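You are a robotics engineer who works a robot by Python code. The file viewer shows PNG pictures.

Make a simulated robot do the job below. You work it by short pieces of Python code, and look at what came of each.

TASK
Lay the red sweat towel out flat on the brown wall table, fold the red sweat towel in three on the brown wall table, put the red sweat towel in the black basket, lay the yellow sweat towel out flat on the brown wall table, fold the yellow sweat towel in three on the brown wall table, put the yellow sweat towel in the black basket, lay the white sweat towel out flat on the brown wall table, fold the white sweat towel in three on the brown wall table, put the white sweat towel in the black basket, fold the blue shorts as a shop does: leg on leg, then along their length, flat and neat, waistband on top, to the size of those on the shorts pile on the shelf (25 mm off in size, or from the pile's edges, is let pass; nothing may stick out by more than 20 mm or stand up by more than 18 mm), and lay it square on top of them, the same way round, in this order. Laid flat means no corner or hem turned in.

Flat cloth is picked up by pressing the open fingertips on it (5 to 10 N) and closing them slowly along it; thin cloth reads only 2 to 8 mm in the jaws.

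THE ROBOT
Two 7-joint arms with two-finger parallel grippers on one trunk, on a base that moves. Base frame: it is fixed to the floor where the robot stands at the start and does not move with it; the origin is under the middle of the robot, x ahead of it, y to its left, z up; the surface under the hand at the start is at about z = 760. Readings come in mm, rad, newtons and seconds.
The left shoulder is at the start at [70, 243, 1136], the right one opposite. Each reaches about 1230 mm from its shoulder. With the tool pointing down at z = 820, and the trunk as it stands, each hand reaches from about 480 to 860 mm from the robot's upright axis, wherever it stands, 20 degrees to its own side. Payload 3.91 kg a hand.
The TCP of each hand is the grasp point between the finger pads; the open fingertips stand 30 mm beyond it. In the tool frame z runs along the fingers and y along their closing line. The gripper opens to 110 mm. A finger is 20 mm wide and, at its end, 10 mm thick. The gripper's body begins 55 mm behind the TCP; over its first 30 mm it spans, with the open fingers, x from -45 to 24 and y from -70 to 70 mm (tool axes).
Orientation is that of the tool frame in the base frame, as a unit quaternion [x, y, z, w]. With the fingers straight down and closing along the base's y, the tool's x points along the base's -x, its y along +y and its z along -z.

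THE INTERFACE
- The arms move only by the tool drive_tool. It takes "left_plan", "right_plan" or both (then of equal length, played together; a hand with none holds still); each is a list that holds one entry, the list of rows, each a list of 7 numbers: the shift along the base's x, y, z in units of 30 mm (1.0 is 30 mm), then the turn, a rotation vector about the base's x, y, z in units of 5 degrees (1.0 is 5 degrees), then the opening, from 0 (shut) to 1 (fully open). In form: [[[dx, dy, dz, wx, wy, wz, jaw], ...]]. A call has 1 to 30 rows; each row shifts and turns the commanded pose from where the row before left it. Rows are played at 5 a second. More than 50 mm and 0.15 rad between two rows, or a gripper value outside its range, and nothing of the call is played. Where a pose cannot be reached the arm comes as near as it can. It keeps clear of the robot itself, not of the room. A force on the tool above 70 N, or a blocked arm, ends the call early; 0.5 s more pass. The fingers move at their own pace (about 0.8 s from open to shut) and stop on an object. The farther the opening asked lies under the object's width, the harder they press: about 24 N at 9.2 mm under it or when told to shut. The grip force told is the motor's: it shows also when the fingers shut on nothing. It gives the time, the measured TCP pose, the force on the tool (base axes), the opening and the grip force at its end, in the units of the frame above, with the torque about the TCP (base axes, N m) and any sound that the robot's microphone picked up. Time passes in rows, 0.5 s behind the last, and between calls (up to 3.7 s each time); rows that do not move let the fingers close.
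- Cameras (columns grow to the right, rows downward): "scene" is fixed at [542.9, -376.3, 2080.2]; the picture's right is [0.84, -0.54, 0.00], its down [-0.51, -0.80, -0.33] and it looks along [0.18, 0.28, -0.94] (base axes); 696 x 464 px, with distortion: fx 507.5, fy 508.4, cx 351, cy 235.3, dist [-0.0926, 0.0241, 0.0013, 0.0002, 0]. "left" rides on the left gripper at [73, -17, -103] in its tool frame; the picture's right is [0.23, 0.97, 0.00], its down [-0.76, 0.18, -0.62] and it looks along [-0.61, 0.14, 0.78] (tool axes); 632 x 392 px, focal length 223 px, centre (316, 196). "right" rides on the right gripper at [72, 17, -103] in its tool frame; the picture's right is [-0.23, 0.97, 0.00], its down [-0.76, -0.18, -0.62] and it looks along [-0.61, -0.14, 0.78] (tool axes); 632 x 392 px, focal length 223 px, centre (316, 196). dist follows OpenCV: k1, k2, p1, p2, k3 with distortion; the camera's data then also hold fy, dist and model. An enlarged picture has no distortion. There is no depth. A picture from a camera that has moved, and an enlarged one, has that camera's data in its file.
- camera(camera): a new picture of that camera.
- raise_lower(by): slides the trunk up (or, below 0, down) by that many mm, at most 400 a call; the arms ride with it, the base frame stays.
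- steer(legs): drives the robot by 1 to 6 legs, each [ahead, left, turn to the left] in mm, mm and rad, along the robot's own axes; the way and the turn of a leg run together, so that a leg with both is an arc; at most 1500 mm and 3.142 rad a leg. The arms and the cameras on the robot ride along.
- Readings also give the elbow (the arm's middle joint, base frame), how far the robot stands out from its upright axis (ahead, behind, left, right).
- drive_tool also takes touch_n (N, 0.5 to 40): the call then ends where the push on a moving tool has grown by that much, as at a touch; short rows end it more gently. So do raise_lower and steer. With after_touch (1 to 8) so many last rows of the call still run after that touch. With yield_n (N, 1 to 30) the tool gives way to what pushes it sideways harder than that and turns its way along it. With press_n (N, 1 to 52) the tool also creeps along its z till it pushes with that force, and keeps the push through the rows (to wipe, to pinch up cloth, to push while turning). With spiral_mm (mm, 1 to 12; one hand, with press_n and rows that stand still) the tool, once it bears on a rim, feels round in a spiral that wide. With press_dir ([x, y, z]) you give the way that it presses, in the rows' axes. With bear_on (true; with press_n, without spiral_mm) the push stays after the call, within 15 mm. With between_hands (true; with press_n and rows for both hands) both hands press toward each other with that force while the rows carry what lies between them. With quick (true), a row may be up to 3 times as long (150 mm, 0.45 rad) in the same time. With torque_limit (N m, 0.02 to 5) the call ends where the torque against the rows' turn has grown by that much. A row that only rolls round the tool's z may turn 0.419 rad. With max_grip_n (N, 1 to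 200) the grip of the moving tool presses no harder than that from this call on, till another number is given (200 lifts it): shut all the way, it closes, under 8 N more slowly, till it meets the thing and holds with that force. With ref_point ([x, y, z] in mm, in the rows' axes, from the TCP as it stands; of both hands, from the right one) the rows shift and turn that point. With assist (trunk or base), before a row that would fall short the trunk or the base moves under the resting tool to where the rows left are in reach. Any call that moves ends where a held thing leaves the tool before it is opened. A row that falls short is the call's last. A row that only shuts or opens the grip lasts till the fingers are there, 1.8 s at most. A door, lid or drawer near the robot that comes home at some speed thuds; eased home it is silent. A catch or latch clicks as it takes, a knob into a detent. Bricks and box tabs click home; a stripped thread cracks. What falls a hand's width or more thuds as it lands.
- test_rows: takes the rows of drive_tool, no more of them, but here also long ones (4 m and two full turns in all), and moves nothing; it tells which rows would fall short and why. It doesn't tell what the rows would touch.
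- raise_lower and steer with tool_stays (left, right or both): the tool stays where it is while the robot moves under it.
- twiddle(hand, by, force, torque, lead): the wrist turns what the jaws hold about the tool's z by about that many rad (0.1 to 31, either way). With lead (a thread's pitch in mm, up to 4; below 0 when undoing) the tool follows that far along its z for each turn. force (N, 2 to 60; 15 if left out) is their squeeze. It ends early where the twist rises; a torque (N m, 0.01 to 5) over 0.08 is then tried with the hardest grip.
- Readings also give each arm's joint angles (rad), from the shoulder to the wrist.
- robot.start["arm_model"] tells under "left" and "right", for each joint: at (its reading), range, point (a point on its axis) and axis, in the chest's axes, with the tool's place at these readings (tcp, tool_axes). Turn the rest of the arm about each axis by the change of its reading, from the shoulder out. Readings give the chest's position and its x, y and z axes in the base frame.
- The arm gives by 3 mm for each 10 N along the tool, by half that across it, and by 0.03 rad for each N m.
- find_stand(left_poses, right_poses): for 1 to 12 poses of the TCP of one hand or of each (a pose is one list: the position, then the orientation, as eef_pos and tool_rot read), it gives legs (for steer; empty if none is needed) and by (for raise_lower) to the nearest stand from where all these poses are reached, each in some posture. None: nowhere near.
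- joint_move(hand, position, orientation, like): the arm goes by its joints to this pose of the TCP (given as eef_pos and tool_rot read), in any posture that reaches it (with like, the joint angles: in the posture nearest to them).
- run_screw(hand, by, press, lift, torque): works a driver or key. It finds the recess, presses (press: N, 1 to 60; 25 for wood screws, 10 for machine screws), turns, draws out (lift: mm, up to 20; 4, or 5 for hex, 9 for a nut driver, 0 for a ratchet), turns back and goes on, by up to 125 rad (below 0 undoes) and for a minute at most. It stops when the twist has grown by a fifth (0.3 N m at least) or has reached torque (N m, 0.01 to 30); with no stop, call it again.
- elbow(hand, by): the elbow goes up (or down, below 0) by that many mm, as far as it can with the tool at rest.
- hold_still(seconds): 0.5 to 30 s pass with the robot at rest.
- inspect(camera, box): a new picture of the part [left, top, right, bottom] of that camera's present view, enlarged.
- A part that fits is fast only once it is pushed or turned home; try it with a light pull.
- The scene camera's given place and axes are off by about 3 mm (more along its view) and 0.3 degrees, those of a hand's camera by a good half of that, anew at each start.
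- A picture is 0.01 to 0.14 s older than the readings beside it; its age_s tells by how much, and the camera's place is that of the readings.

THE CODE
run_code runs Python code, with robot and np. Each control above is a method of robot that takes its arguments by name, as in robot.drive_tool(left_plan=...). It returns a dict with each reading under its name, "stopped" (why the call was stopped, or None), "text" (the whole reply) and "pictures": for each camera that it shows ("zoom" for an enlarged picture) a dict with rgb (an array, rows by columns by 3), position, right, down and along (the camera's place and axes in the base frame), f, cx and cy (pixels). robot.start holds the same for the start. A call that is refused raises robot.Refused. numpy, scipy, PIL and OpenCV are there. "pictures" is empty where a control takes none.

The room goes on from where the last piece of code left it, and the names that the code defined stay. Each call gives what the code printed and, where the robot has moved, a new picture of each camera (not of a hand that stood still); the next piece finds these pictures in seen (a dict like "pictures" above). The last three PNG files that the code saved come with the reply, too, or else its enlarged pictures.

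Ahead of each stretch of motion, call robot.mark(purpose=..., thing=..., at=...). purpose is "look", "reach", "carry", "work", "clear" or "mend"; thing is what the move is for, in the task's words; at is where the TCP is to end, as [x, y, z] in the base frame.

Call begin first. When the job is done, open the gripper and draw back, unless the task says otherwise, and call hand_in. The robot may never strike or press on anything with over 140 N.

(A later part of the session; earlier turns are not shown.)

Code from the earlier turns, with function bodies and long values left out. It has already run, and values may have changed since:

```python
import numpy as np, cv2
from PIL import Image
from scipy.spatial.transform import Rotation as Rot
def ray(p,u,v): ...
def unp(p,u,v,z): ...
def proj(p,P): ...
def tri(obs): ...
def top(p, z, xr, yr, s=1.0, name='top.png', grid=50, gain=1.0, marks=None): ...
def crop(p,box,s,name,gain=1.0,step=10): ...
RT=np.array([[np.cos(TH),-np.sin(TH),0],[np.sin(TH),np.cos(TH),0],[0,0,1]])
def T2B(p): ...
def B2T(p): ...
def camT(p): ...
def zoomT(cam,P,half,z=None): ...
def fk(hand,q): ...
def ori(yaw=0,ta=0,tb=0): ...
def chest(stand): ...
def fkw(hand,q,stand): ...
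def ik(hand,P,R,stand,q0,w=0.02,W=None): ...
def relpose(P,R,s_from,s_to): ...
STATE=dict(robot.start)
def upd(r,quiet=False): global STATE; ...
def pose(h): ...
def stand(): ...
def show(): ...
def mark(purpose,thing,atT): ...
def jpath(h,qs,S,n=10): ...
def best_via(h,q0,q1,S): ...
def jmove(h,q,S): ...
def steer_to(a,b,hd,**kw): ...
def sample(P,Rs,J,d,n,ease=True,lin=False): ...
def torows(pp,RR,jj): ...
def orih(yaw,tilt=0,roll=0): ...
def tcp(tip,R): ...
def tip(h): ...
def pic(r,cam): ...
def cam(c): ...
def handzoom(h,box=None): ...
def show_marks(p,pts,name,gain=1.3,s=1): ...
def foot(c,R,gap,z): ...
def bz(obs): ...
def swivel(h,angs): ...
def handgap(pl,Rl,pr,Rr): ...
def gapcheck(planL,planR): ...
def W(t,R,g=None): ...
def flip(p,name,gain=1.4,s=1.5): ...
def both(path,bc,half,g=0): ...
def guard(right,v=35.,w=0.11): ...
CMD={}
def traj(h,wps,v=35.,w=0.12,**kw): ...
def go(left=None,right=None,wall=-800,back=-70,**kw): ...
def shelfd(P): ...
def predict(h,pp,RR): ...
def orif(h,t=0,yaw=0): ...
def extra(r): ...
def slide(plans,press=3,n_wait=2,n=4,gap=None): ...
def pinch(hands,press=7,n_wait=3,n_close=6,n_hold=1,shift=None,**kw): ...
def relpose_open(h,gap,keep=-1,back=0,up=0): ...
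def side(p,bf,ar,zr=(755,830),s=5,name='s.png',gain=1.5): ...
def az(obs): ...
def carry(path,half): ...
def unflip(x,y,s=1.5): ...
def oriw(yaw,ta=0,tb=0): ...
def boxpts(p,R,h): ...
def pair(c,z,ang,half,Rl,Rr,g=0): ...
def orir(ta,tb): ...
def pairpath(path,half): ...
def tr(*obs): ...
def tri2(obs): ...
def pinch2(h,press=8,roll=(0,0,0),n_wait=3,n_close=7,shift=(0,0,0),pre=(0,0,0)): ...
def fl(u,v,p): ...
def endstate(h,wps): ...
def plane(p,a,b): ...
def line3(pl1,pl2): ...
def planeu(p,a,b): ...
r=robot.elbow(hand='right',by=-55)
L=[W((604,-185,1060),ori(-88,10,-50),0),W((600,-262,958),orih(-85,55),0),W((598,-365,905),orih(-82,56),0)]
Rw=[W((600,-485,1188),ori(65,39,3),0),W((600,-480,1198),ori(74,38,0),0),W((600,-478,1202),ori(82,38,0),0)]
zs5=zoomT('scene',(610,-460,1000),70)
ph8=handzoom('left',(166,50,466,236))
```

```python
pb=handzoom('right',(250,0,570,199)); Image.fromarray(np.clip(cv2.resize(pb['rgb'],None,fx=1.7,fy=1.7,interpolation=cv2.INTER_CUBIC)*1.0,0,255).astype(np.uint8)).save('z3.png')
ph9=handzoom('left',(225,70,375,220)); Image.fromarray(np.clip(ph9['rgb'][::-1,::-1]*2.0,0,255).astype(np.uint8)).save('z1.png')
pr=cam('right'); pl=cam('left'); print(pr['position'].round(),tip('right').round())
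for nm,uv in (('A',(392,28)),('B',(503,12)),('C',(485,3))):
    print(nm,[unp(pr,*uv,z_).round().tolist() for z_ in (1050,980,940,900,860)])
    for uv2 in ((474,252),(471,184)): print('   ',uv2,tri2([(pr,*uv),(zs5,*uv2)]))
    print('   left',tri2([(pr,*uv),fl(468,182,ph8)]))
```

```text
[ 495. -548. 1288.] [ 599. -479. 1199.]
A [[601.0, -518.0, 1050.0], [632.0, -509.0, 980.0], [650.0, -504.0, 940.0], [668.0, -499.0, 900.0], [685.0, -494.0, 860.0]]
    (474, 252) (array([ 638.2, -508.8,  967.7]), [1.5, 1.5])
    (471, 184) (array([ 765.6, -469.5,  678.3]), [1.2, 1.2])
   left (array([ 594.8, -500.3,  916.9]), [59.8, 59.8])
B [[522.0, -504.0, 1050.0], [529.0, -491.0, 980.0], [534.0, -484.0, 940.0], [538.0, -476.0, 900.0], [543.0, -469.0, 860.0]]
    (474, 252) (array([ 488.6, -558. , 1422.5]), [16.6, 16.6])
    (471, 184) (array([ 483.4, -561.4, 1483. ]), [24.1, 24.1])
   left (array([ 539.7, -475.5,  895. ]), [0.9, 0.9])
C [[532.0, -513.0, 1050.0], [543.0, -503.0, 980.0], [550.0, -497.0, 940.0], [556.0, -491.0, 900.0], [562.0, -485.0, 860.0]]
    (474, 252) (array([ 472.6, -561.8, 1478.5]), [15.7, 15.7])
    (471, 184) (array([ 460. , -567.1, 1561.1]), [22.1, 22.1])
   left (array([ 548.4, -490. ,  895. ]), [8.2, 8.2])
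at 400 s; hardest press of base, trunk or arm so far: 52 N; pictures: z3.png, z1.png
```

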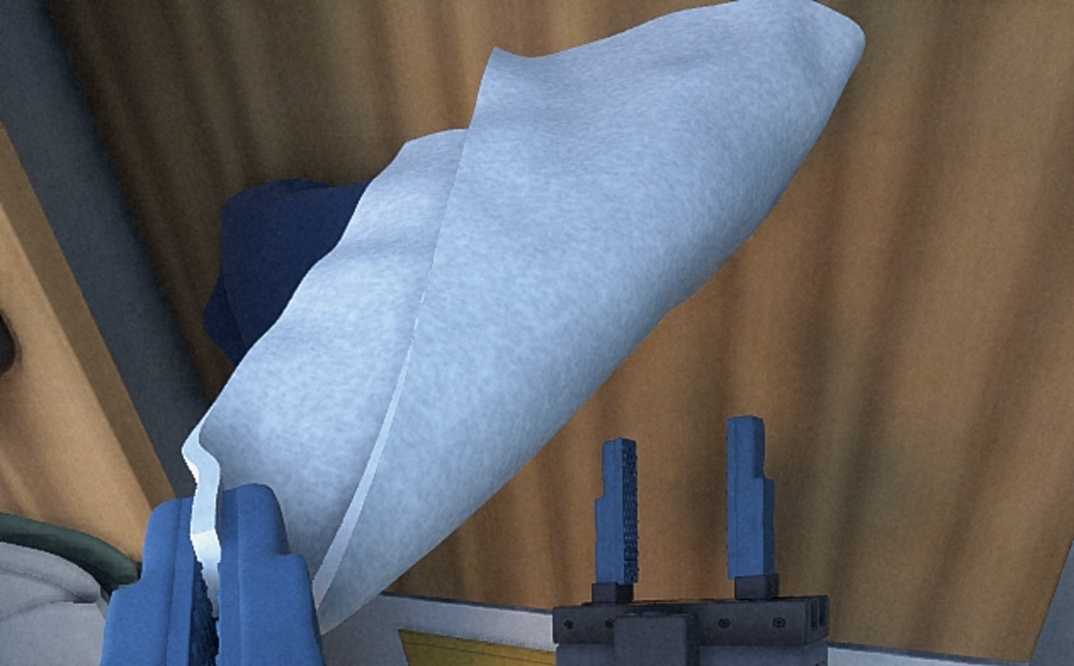

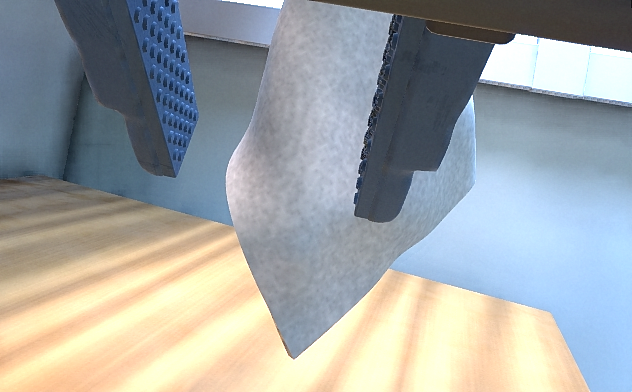

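```python
A=tri2([(pb,496/1.7,47/1.7),(zs5,474,252)]); print('A',A,np.linalg.norm(A[0]-tip('right')))
for uv2 in ((471,184),(470,165),(460,128)):
    B=tri2([(pb,405/1.7,141/1.7),(zs5,*uv2)]); print('B',B,np.linalg.norm(B[0]-tip('right')))
print('far bulge',[(o+d/np.linalg.norm(d)*s).round().tolist() for o,d in [ray(*fl(228,180,ph9))] for s in (230,260,290,320,350)])
print('bottom',[(o+d/np.linalg.norm(d)*s).round().tolist() for o,d in [ray(*fl(293,358,ph9))] for s in (230,260,290,320,350)])
zs6=zoomT('scene',(640,-500,1000),28); Image.fromarray(np.clip((zs6['rgb'].astype(float)-90)*1.5,0,255).astype(np.uint8)).save('z2.png')
```

```text
A (array([ 672. , -505.8,  862.3]), [3.3, 3.3]) 345.6682333978531
B (array([ 670.7, -496.5,  961.9]), [3.3, 3.3]) 248.43422878436314
B (array([ 694.5, -488.7,  917.3]), [4.4, 4.4]) 297.7208226066217
B (array([ 742.4, -470.8,  827.1]), [9.0, 9.0]) 398.79047222545205
far bulge [[627.0, -403.0, 884.0], [637.0, -430.0, 879.0], [648.0, -458.0, 874.0], [658.0, -486.0, 869.0], [668.0, -513.0, 864.0]]
bottom [[588.0, -397.0, 830.0], [594.0, -424.0, 818.0], [599.0, -451.0, 806.0], [604.0, -478.0, 794.0], [609.0, -505.0, 782.0]]
at 400 s; hardest press of base, trunk or arm so far: 52 N; pictures: z2.png
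```

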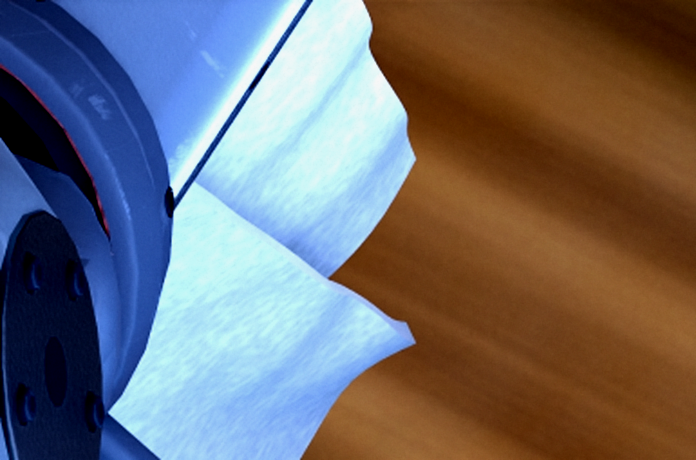

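```python
p,Rr_=pose('right'); ang=1.93
Rn=Rr_@Rot.from_euler('z',-ang).as_matrix()
q=np.array(STATE['right_joint angles']); qn=q.copy(); qn[6]-=ang
pp,RR,pts=fkw('right',qn,stand()); p0,R0_,_=fkw('right',q,stand())
print(pp.round(),p.round(),np.degrees(Rot.from_matrix(RR@Rn.T).magnitude()).round(1),np.degrees(Rot.from_matrix(R0_@Rr_.T).magnitude()).round(1),qn)
```

```text
[ 558. -478. 1220.] [ 581. -479. 1223.] 0.9 0.9 [ 0.41  0.44 -0.42  2.38  0.35 -1.89 -2.79]
at 400 s; hardest press of base, trunk or arm so far: 52 N; pictures: none, as the robot has not moved
```

```python
print(p0.round())
mark('work','white sweat towel',p)
r=robot.joint_move(hand='right',position=T2B(p).tolist(),orientation=Rot.from_matrix(RT@Rn).as_quat().tolist(),like=[float(v) for v in qn]); upd(r,True); CMD['right']=None; show(); extra(r)
ph8=handzoom('left',(186,60,446,221)); Image.fromarray(np.clip(ph8['rgb'][::-1,::-1]*2.0,0,255).astype(np.uint8)).save('z1.png')
zs5=zoomT('scene',(610,-460,950),50); Image.fromarray(np.clip((zs5['rgb'].astype(float)-50)*1.2,0,255).astype(np.uint8)).save('z2.png')
```

```text
[ 570. -461. 1229.]
t 402.2 stopped stopped (right hand): the arm was blocked (forearm on something outside); the commanded pose is now the measured one stand [ -42.  -231.5   -7.5 1466.3]
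  l tcp [ 587.6 -310.9  923.5] z [ 0.14 -0.81 -0.58] y [0.98 0.18 0.  ] gap 44.8 g 0.0 F [0.1 0.2 1. ] elb [ 382.  302. 1154.] q [ 0.71  0.75 -1.37  1.91  1.04 -0.44 -0.25]
  r tcp [ 588.3 -453.5 1237.1] z [ 0.4   0.01 -0.91] y [-0.59 -0.76 -0.27] gap 2.8 g 23.8 F [ 0.3 -0.1 -0.1] elb [ 275. -796. 1122.] q [ 0.68  0.57 -0.65  2.29  0.73 -1.98 -1.56]
['the right forearm leant on something, up to 53 N', 'stopped (right hand): the arm was blocked (forearm on something outside); the commanded pose is now the measured one']
at 404 s; hardest press of base, trunk or arm so far: 52 N; pictures: scene, right, z1.png, z2.png
```

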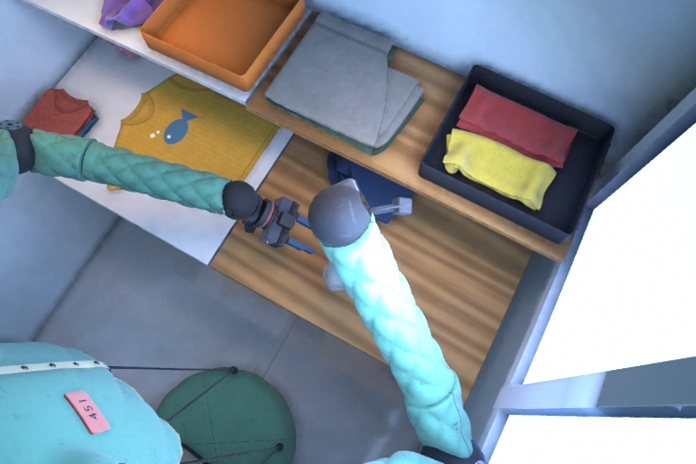

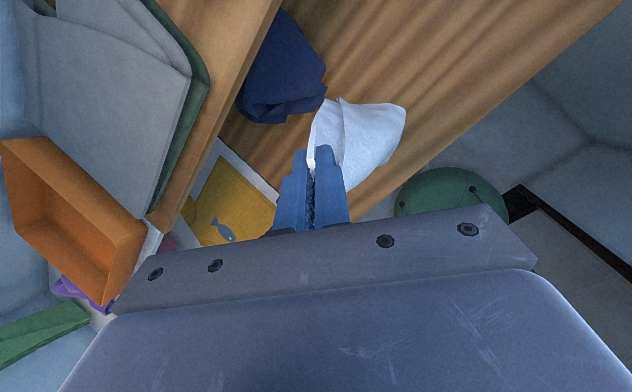

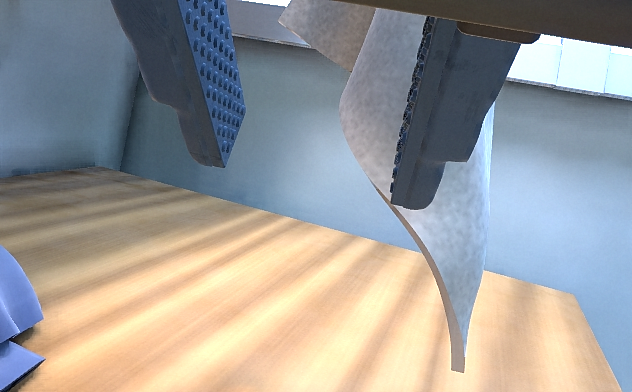

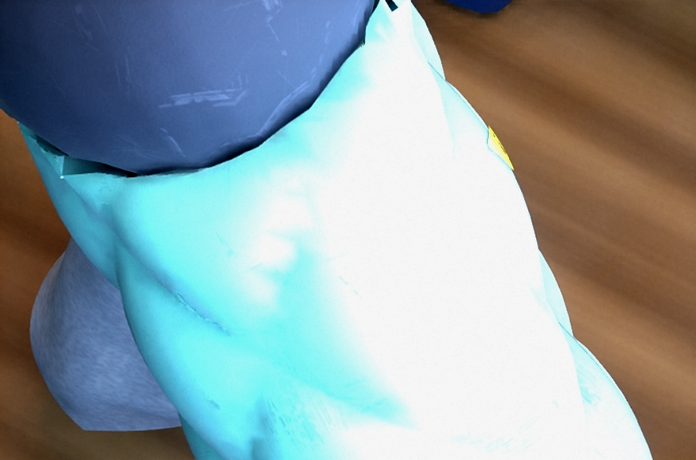

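```python
mark('mend','white sweat towel',pose('right')[0])
print(swivel('right',[0,10,20,30,40,50]))
r=robot.elbow(hand='right',by=-120); upd(r,True); CMD['right']=None; show(); extra(r)
print(r['text'][-600:])
```

```text
[(0, array([ 278., -793., 1121.])), (10, array([ 269., -733., 1070.])), (20, array([ 261., -665., 1029.])), (30, array([ 254., -591., 1001.])), (40, array([ 248., -513.,  986.])), (50, array([ 244., -434.,  985.]))]
t 405.6 stopped None stand [ -42.  -231.7   -7.5 1466.6]
  l tcp [ 587.4 -311.3  923.8] z [ 0.14 -0.8  -0.58] y [ 0.98  0.18 -0.  ] gap 44.8 g 0.0 F [0.  0.4 1. ] elb [ 381.  303. 1154.] q [ 0.71  0.76 -1.37  1.91  1.04 -0.44 -0.24]
  r tcp [ 588.1 -454.1 1237.5] z [ 0.41  0.01 -0.91] y [-0.59 -0.76 -0.27] gap 2.8 g 23.7 F [ 0.2  0.2 -0.2] elb [ 271. -770. 1097.] q [ 0.63  0.51 -0.59  2.3   0.68 -2.03 -1.62]
['right hand out of reach, approached as far as the arm can: row 1', 'the right forearm leant on something, up to 9 N']
0.07]
right_finger_gap: 2.8
right_grasp_force: 23.7
right_joint angles: [0.634, 0.513, -0.586, 2.295, 0.677, -2.033, -1.623]
right_elbow: [609.0, -543.0, 1097.0]
right hand out of reach, approached as far as the arm can: row 1
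the right forearm leant on something, up to 9 N
trunk travel left (down, up): [-911.0, 29.0]
robot x, y, heading: [75.2, -223.1, 0.374]
stands out: [680.0, 270.0, 670.0, 580.0]
chest position: [96.8, -215.5, 1466.6]
chest axes: [[0.9312, 0.3643, -0.015], [-0.3643, 0.9313, -0.0008], [0.0137, 0.0062, 0.9999]]
hardest press of base, trunk or arm so far: 52 N
stops so far: 3
at 406 s; hardest press of base, trunk or arm so far: 52 N; pictures: scene
```

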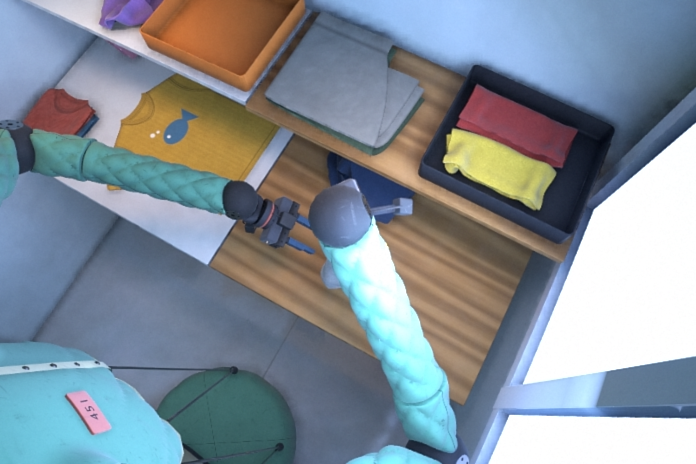

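```python
def elbpath(h,wps):
    t=traj(h,wps); pp,RR,_=sample(*t,10,False); S=stand(); q=np.array(STATE[h+'_joint angles']); E=[fkw(h,q,S)[2][3]]
    for i in range(1,len(pp)):
        q,e,er=ik(h,pp[i],RR[i].as_matrix(),S,q,w=0.01); E.append(fkw(h,q,S)[2][3])
    return np.array(E),q
print(tip('right').round(), fkw('right',np.array(STATE['right_joint angles']),stand())[0].round())
for T_,yw,ta,tb in (((600,-400,1200),139,42,0),((620,-400,1195),139,40,10),((630,-390,1195),139,42,15),((630,-420,1195),139,40,20),((630,-390,1195),139,42,-10)):
    E,q=elbpath('right',[W(T_,ori(yw,ta,tb),0)]); print(T_,ta,tb,E[:,1].round(),E[-1].round(),q.round(2))
```

```text
[ 600. -454. 1210.] [ 564. -440. 1238.]
(600, -400, 1200) 42 0 [-766. -773. -772. -771. -770. -769. -768. -767. -766. -765. -764.] [ 257. -764. 1083.] [ 0.6   0.52 -0.72  2.34  0.36 -1.81 -1.6 ]
(620, -400, 1195) 40 10 [-766. -772. -770. -769. -768. -766. -764. -763. -761. -759. -757.] [ 237. -757. 1065.] [ 0.53  0.5  -0.59  2.29  0.5  -1.68 -1.64]
(630, -390, 1195) 42 15 [-766. -771. -769. -767. -765. -763. -760. -757. -755. -751. -748.] [ 227. -748. 1053.] [ 0.5   0.49 -0.56  2.28  0.52 -1.58 -1.66]
(630, -420, 1195) 40 20 [-766. -773. -773. -772. -771. -770. -769. -767. -765. -763. -760.] [ 202. -760. 1049.] [ 0.45  0.51 -0.45  2.26  0.66 -1.54 -1.71]
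(630, -390, 1195) 42 -10 [-766. -771. -769. -767. -765. -762. -760. -757. -754. -751. -748.] [ 303. -748. 1106.] [ 0.7   0.48 -0.85  2.26  0.24 -1.9  -1.6 ]
at 406 s; hardest press of base, trunk or arm so far: 52 N; pictures: none, as the robot has not moved
```

```python
Rw=[W((612,-410,1203),ori(139,29,4),0),W((625,-372,1197),ori(139,42,12),0)]
L=[W((610,-270,910),orih(-85,55),46),W((640,-222,915),orih(-92,55),46)]
E,q=elbpath('right',Rw); print(E[:,1].round(),q.round(2))
go(left=L,right=Rw,v=20,w=0.08,wall=-832)
r=robot.elbow(hand='right',by=-70); upd(r,True); CMD['right']=None; show(); extra(r)
ph8=handzoom('left',(186,60,446,221)); Image.fromarray(np.clip(ph8['rgb'][::-1,::-1]*2.0,0,255).astype(np.uint8)).save('z1.png')
```

```text
[-766. -765. -757. -751. -748. -745. -743. -741. -740. -740. -741.] [ 0.54  0.47 -0.63  2.29  0.46 -1.64 -1.62]
t 411.2 stopped None stand [ -41.9 -231.6   -7.5 1466.8]
  l tcp [ 641.8 -197.9  933.3] z [-0.02 -0.82 -0.57] y [ 1.   -0.03 -0.  ] gap 44.8 g 0.1 F [0.6 0.3 0.4] elb [ 376.  358. 1213.] q [ 0.79  0.89 -1.37  1.8   1.87 -0.56 -1.12]
  r tcp [ 605.2 -378.  1218.3] z [ 0.66  0.19 -0.72] y [-0.43 -0.7  -0.58] gap 2.8 g 24.3 F [ 0.2 -0.1 -0.1] elb [ 251. -777. 1089.] q [ 0.6   0.54 -0.74  2.33  0.46 -1.61 -1.5 ]
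["left joints allow a turn about the tool's z of: [1.92, -4.712]", "right joints allow a turn about the tool's z of: [2.094, -2.967]", 'hardest press of base, trunk or arm so far: 52 N', 'stops so far: 3']
t 412.8 stopped None stand [ -41.9 -231.6   -7.5 1466.2]
  l tcp [ 641.9 -198.1  933.1] z [-0.02 -0.82 -0.57] y [ 1.   -0.03 -0.  ] gap 44.8 g 0.0 F [0.8 0.6 0.7] elb [ 376.  358. 1213.] q [ 0.79  0.89 -1.37  1.8   1.86 -0.56 -1.11]
  r tcp [ 605.2 -377.4 1218. ] z [ 0.66  0.19 -0.72] y [-0.43 -0.7  -0.58] gap 2.8 g 24.1 F [ 0.1 -0.2 -0.1] elb [ 224. -695. 1022.] q [ 0.46  0.38 -0.57  2.33  0.37 -1.7  -1.71]
at 413 s; hardest press of base, trunk or arm so far: 52 N; pictures: scene, right, left, z1.png
```

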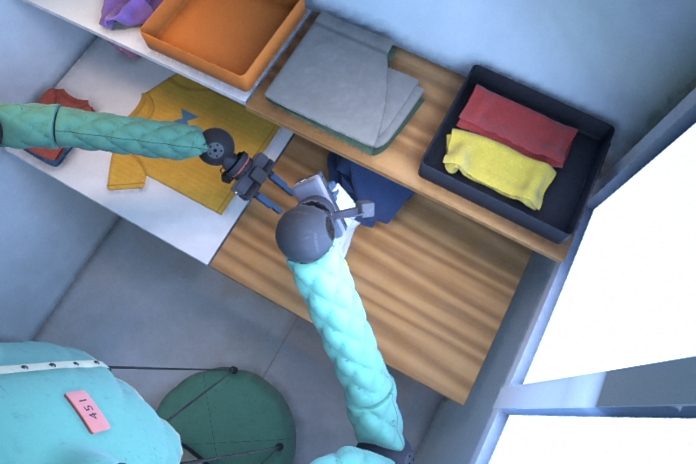

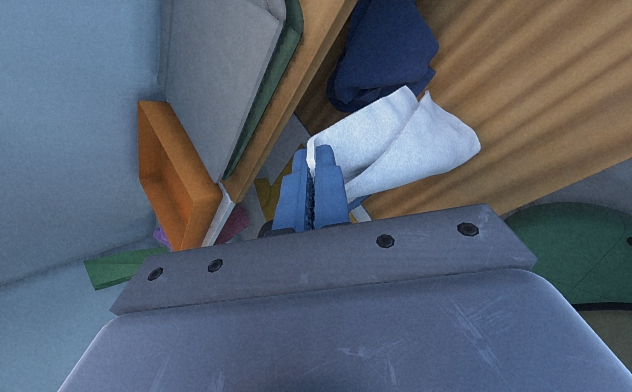

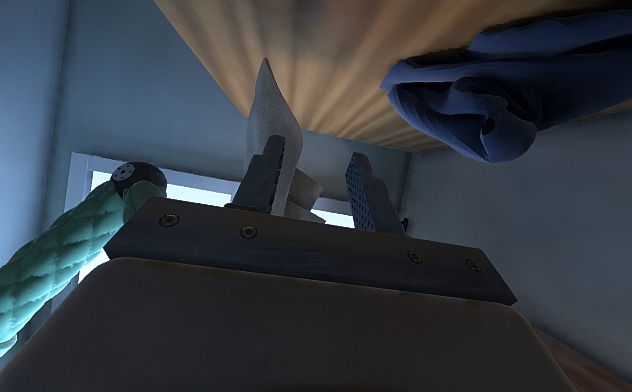

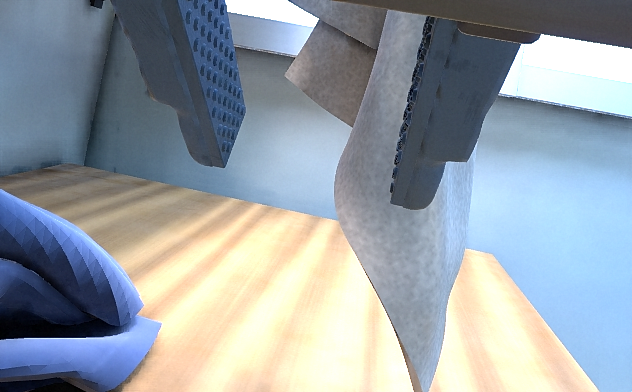

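```python
pb=handzoom('right',(340,65,500,164)); Image.fromarray(np.clip(pb['rgb']*0.95,0,255).astype(np.uint8)).save('z3.png')
pa=handzoom('left',(262,150,362,230)); Image.fromarray(np.clip(pa['rgb'][::-1,::-1]*2.4,0,255).astype(np.uint8)).save('z1.png')
pr=cam('right')
A=tri2([(pr,428,90),fl(285,77,ph8)]); print('A',A,np.linalg.norm(A[0]-tip('right')),tip('right').round())
```

```text
A (array([ 679. , -408.1,  933.2]), [4.8, 4.8]) 271.04541786745096 [ 625. -372. 1196.]
at 419 s; hardest press of base, trunk or arm so far: 52 N; pictures: z3.png, z1.png
```

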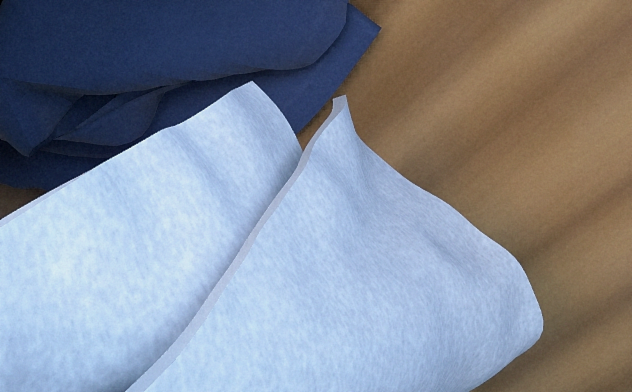

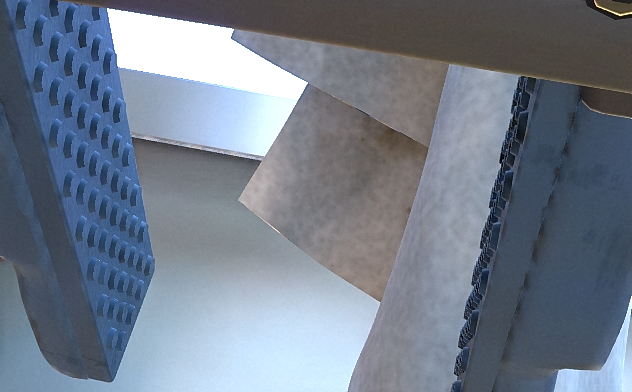

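```python
A=tri2([(pb,341,96),fl(238,200,pa)]); print('A',A)
K4=tri2([(pb,252,81),fl(231,38,pa)]); print('K4',K4)
d=np.cross(planeu(pb,(338,100),(255,236))[1],plane(pa,(238,200),(308,85))[1]); d/=np.linalg.norm(d); d*=np.sign(d[2]); print('long hem',d.round(2))
d=np.cross(planeu(pb,(346,100),(440,200))[1],plane(pa,(238,200),(380,301))[1]); d/=np.linalg.norm(d); d*=-np.sign(d[2]); print('short hem',d.round(2))
d=np.cross(planeu(pb,(252,81),(301,152))[1],plane(pa,(231,38),(428,148))[1]); d/=np.linalg.norm(d); d*=-np.sign(d[2]); print('K4 lower hem',d.round(2))
print('bulge',[(o+d/np.linalg.norm(d)*s).round().tolist() for o,d in [ray(*fl(335,195,ph8))] for s in (230,260,290,320)])
```

```text
A (array([ 679.6, -407.7,  933.7]), [3.0, 3.0])
K4 (array([ 691.1, -398.8,  982.2]), [1.8, 1.8])
long hem [-0.38  0.37  0.85]
short hem [-0.91  0.05 -0.41]
K4 lower hem [-0.93  0.18 -0.33]
bulge [[635.0, -297.0, 890.0], [636.0, -326.0, 884.0], [637.0, -356.0, 879.0], [638.0, -385.0, 873.0]]
at 419 s; hardest press of base, trunk or arm so far: 52 N; pictures: none, as the robot has not moved
```

```python
print(swivel('right',[0,10,20,30,40]))
r=robot.elbow(hand='right',by=-42); upd(r,True); CMD['right']=None; show(); extra(r)
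for T_,yw,ta,tb in (((620,-385,1195),175,8,44),((620,-385,1195),160,8,44),((630,-385,1195),190,5,46),((630,-385,1195),175,18,44)):
    wp_=[W((625,-378,1196),ori((139+yw)/2,30,32),0),W(T_,ori(yw,ta,tb),0)]
    E,q=elbpath('right',wp_); print(T_,yw,ta,tb,E[:,1].round(),E[-1].round(),q.round(2))
```

```text
[(0, array([ 226., -691., 1021.])), (10, array([ 208., -621.,  986.])), (20, array([ 191., -546.,  963.])), (30, array([ 177., -467.,  954.])), (40, array([ 166., -388.,  959.]))]
t 420.0 stopped None stand [ -41.9 -231.6   -7.5 1466.1]
  l tcp [ 641.9 -198.2  933.1] z [-0.02 -0.82 -0.57] y [ 1.   -0.03 -0.  ] gap 44.8 g 0.1 F [0.5 0.3 0.8] elb [ 377.  357. 1213.] q [ 0.79  0.89 -1.37  1.8   1.86 -0.56 -1.11]
  r tcp [ 605.2 -377.3 1218.1] z [ 0.66  0.19 -0.72] y [-0.43 -0.7  -0.58] gap 2.8 g 24.3 F [ 0.2 -0.1 -0.3] elb [ 199. -599.  977.] q [ 0.35  0.19 -0.43  2.33  0.26 -1.77 -1.92]
(620, -385, 1195) 175 8 44 [-596. -606. -610. -613. -616. -618. -621. -622. -624. -624. -625.] [ 253. -625. 1009.] [ 0.47  0.22 -0.2   2.01  1.15 -1.9  -2.36]
(620, -385, 1195) 160 8 44 [-596. -601. -601. -600. -598. -597. -597. -596. -595. -593. -591.] [ 253. -591. 1000.] [ 0.45  0.15 -0.14  2.01  1.1  -1.96 -2.13]
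(630, -385, 1195) 190 5 46 [-596. -610. -619. -627. -633. -639. -642. -645. -646. -647. -647.] [ 264. -647. 1023.] [ 0.5   0.26 -0.24  1.96  1.24 -1.85 -2.59]
(630, -385, 1195) 175 18 44 [-596. -605. -609. -612. -615. -617. -620. -623. -626. -629. -631.] [ 233. -631. 1001.] [ 0.43  0.23 -0.2   2.07  1.06 -1.76 -2.43]
at 420 s; hardest press of base, trunk or arm so far: 52 N; pictures: scene
```

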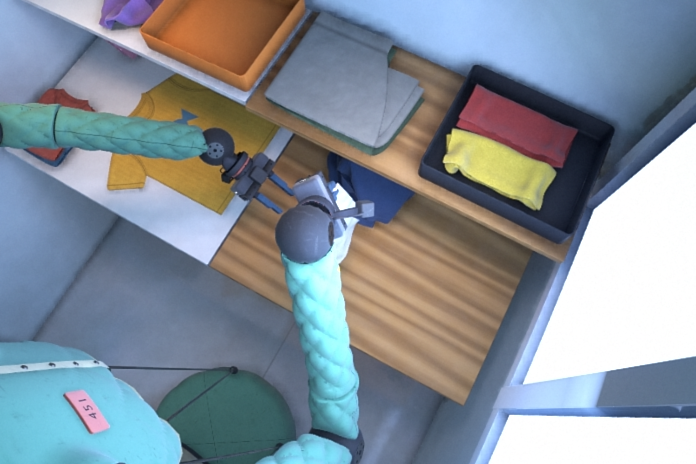

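```python
Rw=[W((610,-385,1196),ori(166,30,33),0),W((590,-400,1195),ori(196,2,47),0)]
go(right=Rw,dry=True,v=20,w=0.09)
mark('work','white sweat towel',(589,-422,1215))
go(right=Rw,v=20,w=0.09,tail=5)
pa=handzoom('left',(200,90,400,230)); Image.fromarray(np.clip(pa['rgb'][::-1,::-1]*2.2,0,255).astype(np.uint8)).save('z1.png')
zs5=zoomT('scene',(610,-380,950),50); Image.fromarray(np.clip((zs5['rgb'].astype(float)-50)*1.2,0,255).astype(np.uint8)).save('z2.png')
```

```text
right arm reaches b -722 elbow a [209. 207. 205. 206. 210. 216. 222. 230. 239.]
right q min [ 0.37  0.2  -0.39  2.03  0.33 -1.87 -2.64] max [ 0.46  0.31 -0.22  2.29  1.33 -1.71 -1.96] err [0. 0.] elbow end [ 239. -669. 1018.] arm-shelf gap 228 lowest body z 1199
rows 15
every row is in reach
t 425.3 stopped None stand [ -41.9 -231.6   -7.5 1466.4]
  l tcp [ 641.8 -197.9  933.2] z [-0.02 -0.82 -0.57] y [ 1.   -0.03 -0.  ] gap 44.8 g 0.0 F [0.6 0.3 0.4] elb [ 375.  358. 1213.] q [ 0.79  0.9  -1.37  1.8   1.87 -0.56 -1.12]
  r tcp [ 589.6 -422.3 1215.7] z [ 0.03  0.73 -0.68] y [ 0.29 -0.66 -0.7 ] gap 2.8 g 24.2 F [ 0.2 -0.   0. ] elb [ 216. -760. 1055.] q [ 0.48  0.5  -0.36  2.1   1.44 -1.66 -2.57]
["right joints allow a turn about the tool's z of: [5.585, -0.349]", 'hardest press of base, trunk or arm so far: 52 N', 'stops so far: 3']
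at 425 s; hardest press of base, trunk or arm so far: 52 N; pictures: scene, right, z1.png, z2.png
```

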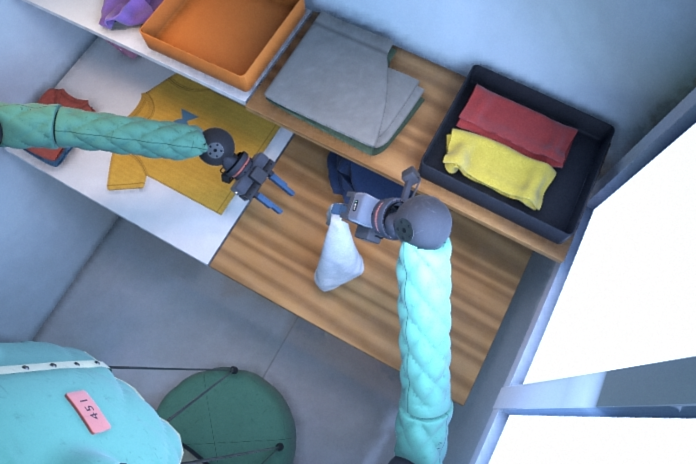

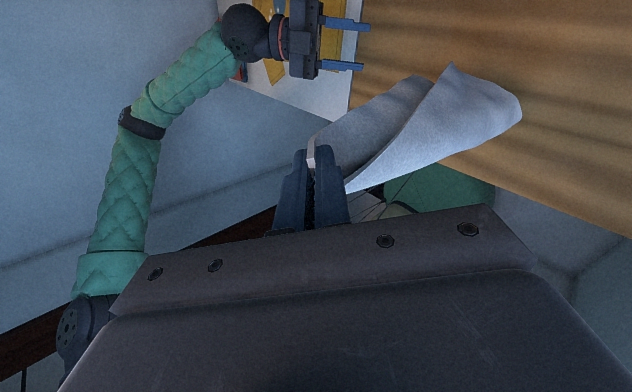

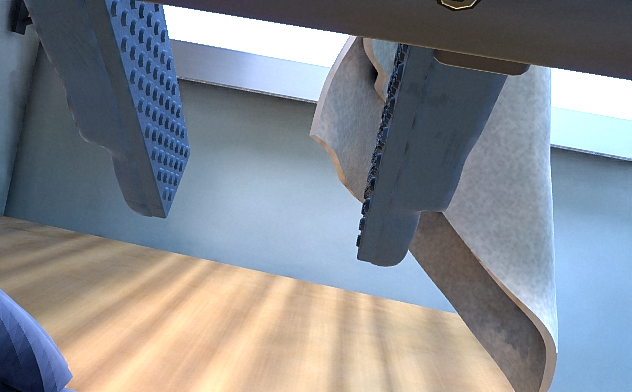

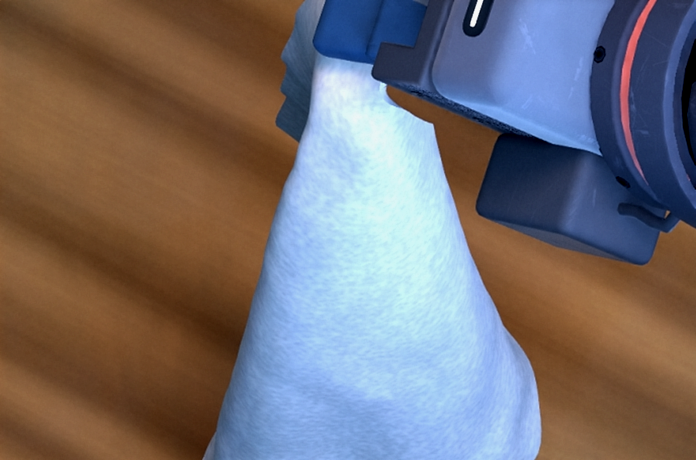

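```python
pb=handzoom('right',(370,35,530,134)); Image.fromarray(np.clip(pb['rgb']*1.4,0,255).astype(np.uint8)).save('z3.png')
pa=handzoom('left',(255,150,335,225)); Image.fromarray(np.clip(pa['rgb'][::-1,::-1]*2.4,0,255).astype(np.uint8)).save('z1.png')
```

```text
at 425 s; hardest press of base, trunk or arm so far: 52 N; pictures: z3.png, z1.png
```

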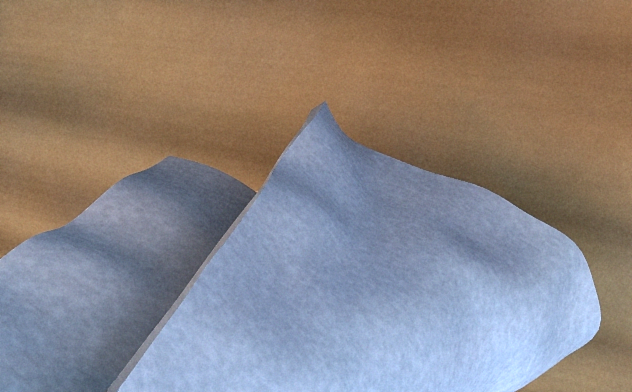

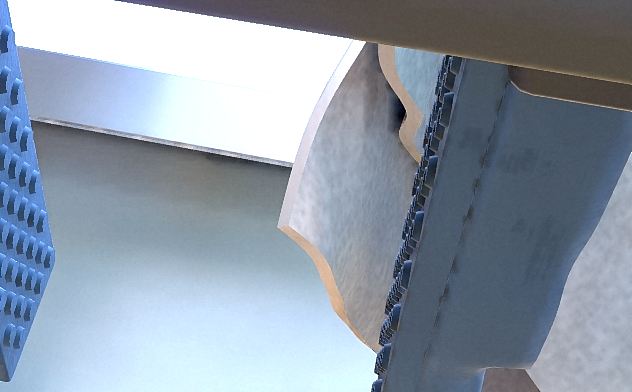

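```python
A=tri2([(pb,324,102),fl(283,227,pa)]); print('A',A)
print('K4 ray',[(o+d/np.linalg.norm(d)*s).round().tolist() for o,d in [ray(pb,167,156)] for s in (330,350,370,390,410)])
dl=np.cross(planeu(pb,(320,106),(258,195))[1],plane(pa,(283,227),(320,120))[1]); dl/=np.linalg.norm(dl); dl*=np.sign(dl[2]); print('long hem',dl.round(2))
ds=np.cross(planeu(pb,(324,102),(400,163))[1],plane(pa,(283,227),(345,315))[1]); ds/=np.linalg.norm(ds); ds*=-np.sign(ds[2]); print('short hem',ds.round(2))
n=np.cross(dl,ds); print('normal',(n/np.linalg.norm(n)).round(2),'bisector',((dl+ds)/np.linalg.norm(dl+ds)).round(2))
print('K4 edge',[(o+d/np.linalg.norm(d)*s).round().tolist() for o,d in [ray(*fl(400,130,pa))] for s in (270,290,310,330,350)])
```

```text
A (array([ 638.8, -371.3,  931. ]), [0.5, 0.5])
K4 ray [[624.0, -354.0, 996.0], [621.0, -346.0, 978.0], [619.0, -337.0, 960.0], [617.0, -329.0, 942.0], [615.0, -320.0, 924.0]]
long hem [-0.13 -0.27  0.95]
short hem [-0.45 -0.76 -0.47]
normal [ 0.86 -0.5  -0.02] bisector [-0.46 -0.8   0.38]
K4 edge [[616.0, -339.0, 958.0], [615.0, -359.0, 960.0], [614.0, -379.0, 962.0], [613.0, -399.0, 964.0], [612.0, -419.0, 966.0]]
at 425 s; hardest press of base, trunk or arm so far: 52 N; pictures: none, as the robot has not moved
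```

```python
R=orih(-104,72)
L=[W((648,-290,935),orih(-99,66),38),W((640,-345,942),R,31),W((628,-392,933),R,30)]
go(left=L,dry=True,v=22,w=0.08)
mark('reach','white sweat towel',(635,-364,942))
go(left=L,v=22,w=0.08,tail=1)
pa=handzoom('left',(236,110,396,225)); Image.fromarray(np.clip(pa['rgb'][::-1,::-1]*2.2,0,255).astype(np.uint8)).save('z1.png')
pb=handzoom('right',(370,20,530,119)); Image.fromarray(np.clip(pb['rgb']*1.4,0,255).astype(np.uint8)).save('z3.png')
```

```text
left q min [ 0.68  0.57 -1.32  1.53  1.95 -0.82 -1.55] max [ 0.75  0.86 -1.17  1.72  2.2  -0.62 -1.23] err [0. 0.] elbow end [ 403.  219. 1108.] arm-shelf gap 38 lowest body z 876
rows 10
every row is in reach
t 428.4 stopped None stand [ -41.9 -231.6   -7.5 1466.2]
  l tcp [ 636.4 -365.3  942.9] z [-0.23 -0.92 -0.31] y [ 0.97 -0.24  0.  ] gap 30.8 g 0.1 F [0.8 0.1 0.9] elb [ 404.  227. 1116.] q [ 0.7   0.59 -1.22  1.6   2.14 -0.73 -1.48]
  r tcp [ 589.4 -423.8 1215.5] z [ 0.03  0.73 -0.68] y [ 0.29 -0.66 -0.7 ] gap 2.8 g 24.2 F [0.2 0.1 0.1] elb [ 215. -761. 1055.] q [ 0.48  0.5  -0.36  2.1   1.44 -1.66 -2.57]
["left joints allow a turn about the tool's z of: [1.571, -4.887]", 'hardest press of base, trunk or arm so far: 52 N', 'stops so far: 3']
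at 428 s; hardest press of base, trunk or arm so far: 52 N; pictures: scene, left, z1.png, z3.png
```

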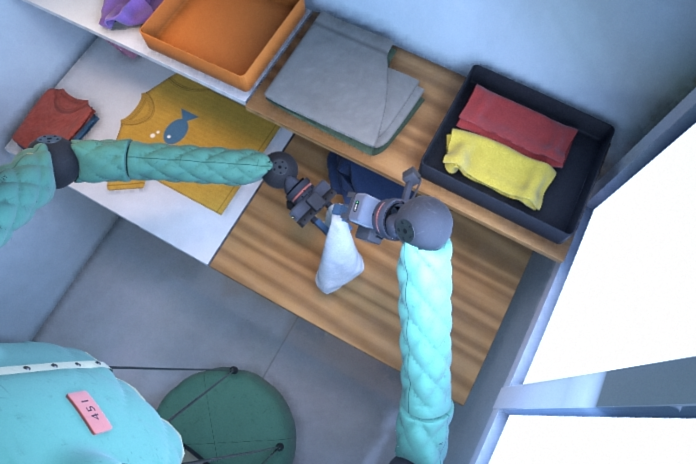

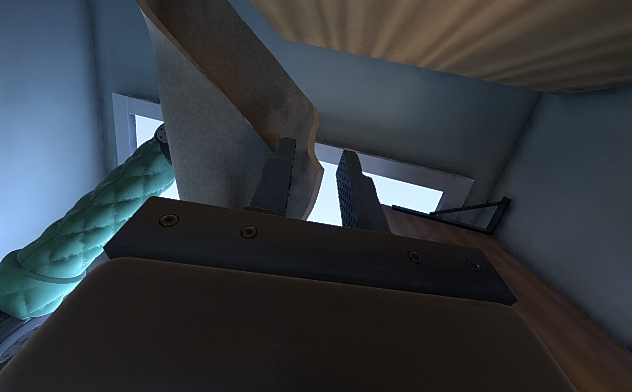

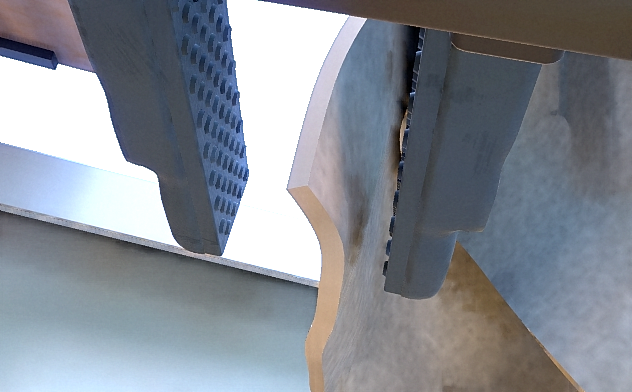

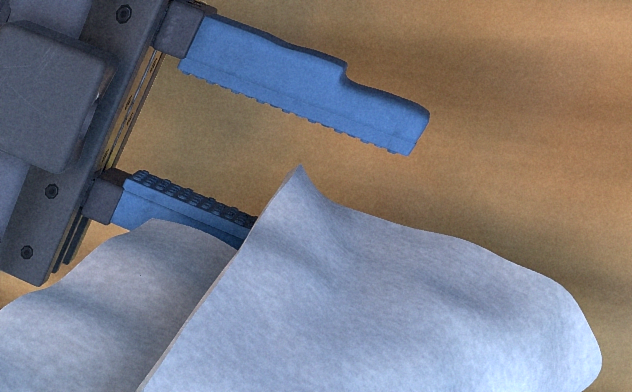

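```python
A=tri2([(pb,300,165),fl(297,187,pa)]); p,Rl_=pose('left'); print(A,(Rl_.T@(A[0]-tip('left'))).round(1))
dz=(Rl_.T@(A[0]-tip('left')))
T_=tip('left')+Rl_[:,2]*(dz[2]+24)+Rl_[:,0]*min(0,(dz[0]-9))*0
print(T_.round(1))
go(left=[W(T_,R,0)],n=4,ease=False,tail=2)
```

```text
(array([ 636.7, -366. ,  932.9]), [0.2, 0.2]) [  9.3   0.4 -26.3]
[ 630.2 -390.9  934.3]
t 430.8 stopped None stand [ -41.9 -231.6   -7.5 1466.2]
  l tcp [ 638.  -363.4  944.3] z [-0.23 -0.92 -0.31] y [ 0.97 -0.24  0.  ] gap 3.1 g 19.4 F [0.8 0.  0.9] elb [ 404.  228. 1117.] q [ 0.7   0.59 -1.22  1.6   2.14 -0.74 -1.47]
  r tcp [ 589.4 -423.6 1215.6] z [ 0.03  0.73 -0.68] y [ 0.29 -0.66 -0.7 ] gap 2.8 g 24.1 F [0.3 0.1 0. ] elb [ 215. -761. 1055.] q [ 0.48  0.5  -0.36  2.1   1.44 -1.66 -2.57]
["left joints allow a turn about the tool's z of: [1.571, -4.887]", 'hardest press of base, trunk or arm so far: 52 N', 'stops so far: 3']
at 431 s; hardest press of base, trunk or arm so far: 52 N; pictures: scene, left
```

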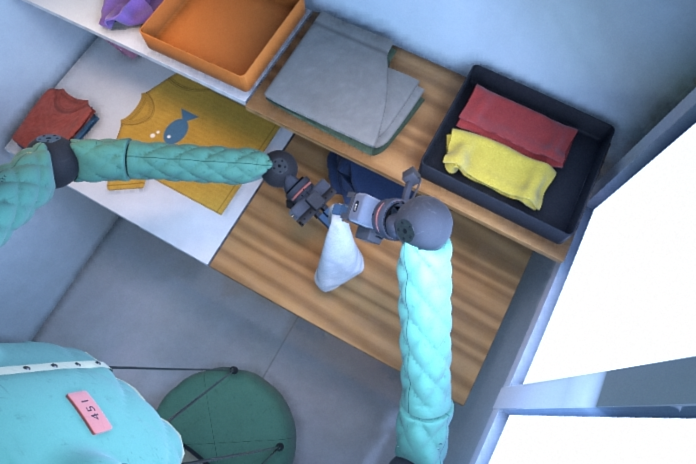

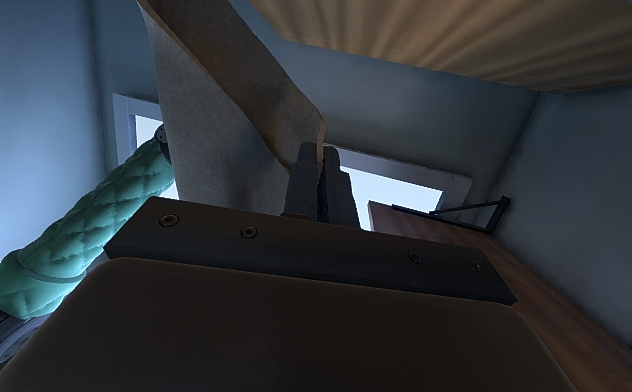

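```python
mark('work','white sweat towel',(560,-370,1080))
print(swivel('right',[0,10,20,30,40]))
r=robot.elbow(hand='right',by=-75); upd(r,True); CMD['right']=None; show(); extra(r)
L=[W((620,-335,950),orih(-102,66),0),W((598,-255,1020),ori(-96,5,-45),0),W((580,-215,1085),ori(-92,15,-28),0)]
Rw=[W((588,-410,1180),ori(196,4,46),0),W((584,-445,1135),ori(196,10,42),0),W((580,-485,1085),ori(196,16,36),0)]
go(left=L,right=Rw,dry=True,v=25,w=0.1); gapcheck(L,Rw)
print([round(np.linalg.norm((l[0]+30*l[1][:,2])-(r[0]+30*r[1][:,2]))) for l,r in zip(L,Rw)])
```

```text
[(0, array([ 218., -757., 1054.])), (10, array([ 219., -691., 1018.])), (20, array([ 224., -621.,  993.])), (30, array([ 231., -547.,  981.])), (40, array([ 241., -472.,  982.]))]
t 432.4 stopped None stand [ -41.9 -231.6   -7.5 1466.1]
  l tcp [ 638.1 -362.3  944.3] z [-0.23 -0.92 -0.31] y [ 0.97 -0.24  0.  ] gap 3.1 g 20.3 F [ 0.6 -0.4  1.1] elb [ 405.  228. 1117.] q [ 0.7   0.59 -1.22  1.6   2.14 -0.74 -1.47]
  r tcp [ 589.1 -421.7 1215.3] z [ 0.03  0.73 -0.68] y [ 0.29 -0.66 -0.7 ] gap 2.8 g 24.1 F [ 0.2 -0.   0.1] elb [ 222. -616.  991.] q [ 0.4   0.2  -0.13  2.1   1.26 -1.99 -2.65]
right arm reaches b -733 elbow a [223. 205. 185. 167. 148. 129.]
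left q min [ 0.69  0.59 -1.41  1.55  0.97 -1.03 -1.51] max [ 1.    0.97 -1.21  2.26  2.16 -0.59 -0.17] err [0. 0.] elbow end [ 400.  386. 1294.] arm-shelf gap 43 lowest body z 881
right q min [ 0.24  0.2  -0.14  2.03  1.02 -1.98 -2.97] max [ 0.44  0.34 -0.11  2.09  1.25 -1.77 -2.68] err [0. 0.] elbow end [ 129. -678.  978.] arm-shelf gap 212 lowest body z 1102
rows 13
every row is in reach
hand gaps [259, 267, 272, 273, 269, 262, 255, 249, 245, 242, 241, 241, 244, 249, 257]
[244, 223, 270]
at 433 s; hardest press of base, trunk or arm so far: 52 N; pictures: scene
```

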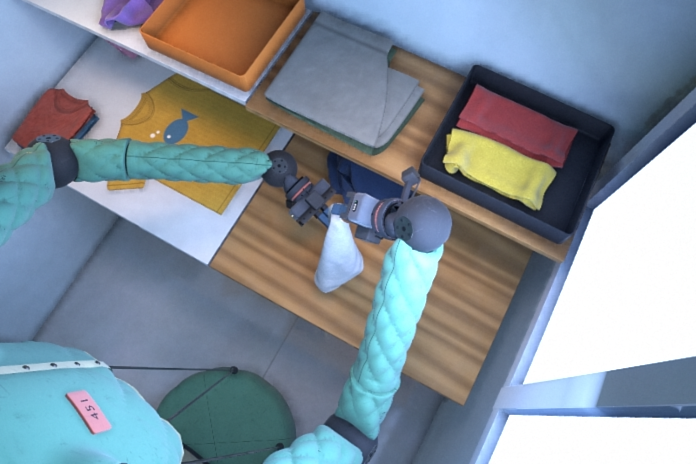

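```python
L=[W((620,-330,950),orih(-102,66),0),W((600,-245,1020),ori(-96,5,-45),0),W((585,-195,1085),ori(-92,15,-28),0)]
Rw=[W((592,-402,1178),ori(192,14,44),0),W((590,-430,1135),ori(186,22,38),0),W((585,-460,1085),ori(180,28,32),0)]
E,q=elbpath('right',Rw); print(E[:,1].round(),q.round(2))
go(left=L[:2],right=Rw[:2],v=28,w=0.1)
if B2T(STATE['right_elbow'])[1]>-715: go(left=L[2:],right=Rw[2:],v=28,w=0.1,tail=2)
zs5=zoomT('scene',(600,-340,980),90); Image.fromarray(np.clip((zs5['rgb'].astype(float)-50)*1.2,0,255).astype(np.uint8)).save('z2.png')
```

```text
[-613. -616. -618. -619. -621. -627. -632. -636. -638. -640. -640.] [ 0.17  0.28 -0.11  2.18  0.81 -1.64 -2.77]
t 435.9 stopped None stand [ -41.9 -231.6   -7.5 1466.9]
  l tcp [ 597.8 -224.4 1041.4] z [ 0.08 -0.71 -0.7 ] y [ 0.99 -0.04  0.15] gap 3.1 g 20.2 F [0.2 0.1 0.6] elb [ 404.  374. 1285.] q [ 1.01  0.95 -1.5   2.09  1.25 -0.62 -0.47]
  r tcp [ 579.3 -449.5 1157. ] z [ 0.35  0.6  -0.72] y [ 0.22 -0.8  -0.56] gap 2.8 g 23.6 F [0.1 0.2 0.1] elb [ 129. -720.  997.] q [ 0.26  0.43 -0.24  2.22  1.03 -1.59 -2.64]
["left joints allow a turn about the tool's z of: [5.061, -3.665]", "right joints allow a turn about the tool's z of: [5.934, -0.524]", 'hardest press of base, trunk or arm so far: 52 N', 'stops so far: 3']
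at 437 s; hardest press of base, trunk or arm so far: 52 N; pictures: scene, right, left, z2.png
```

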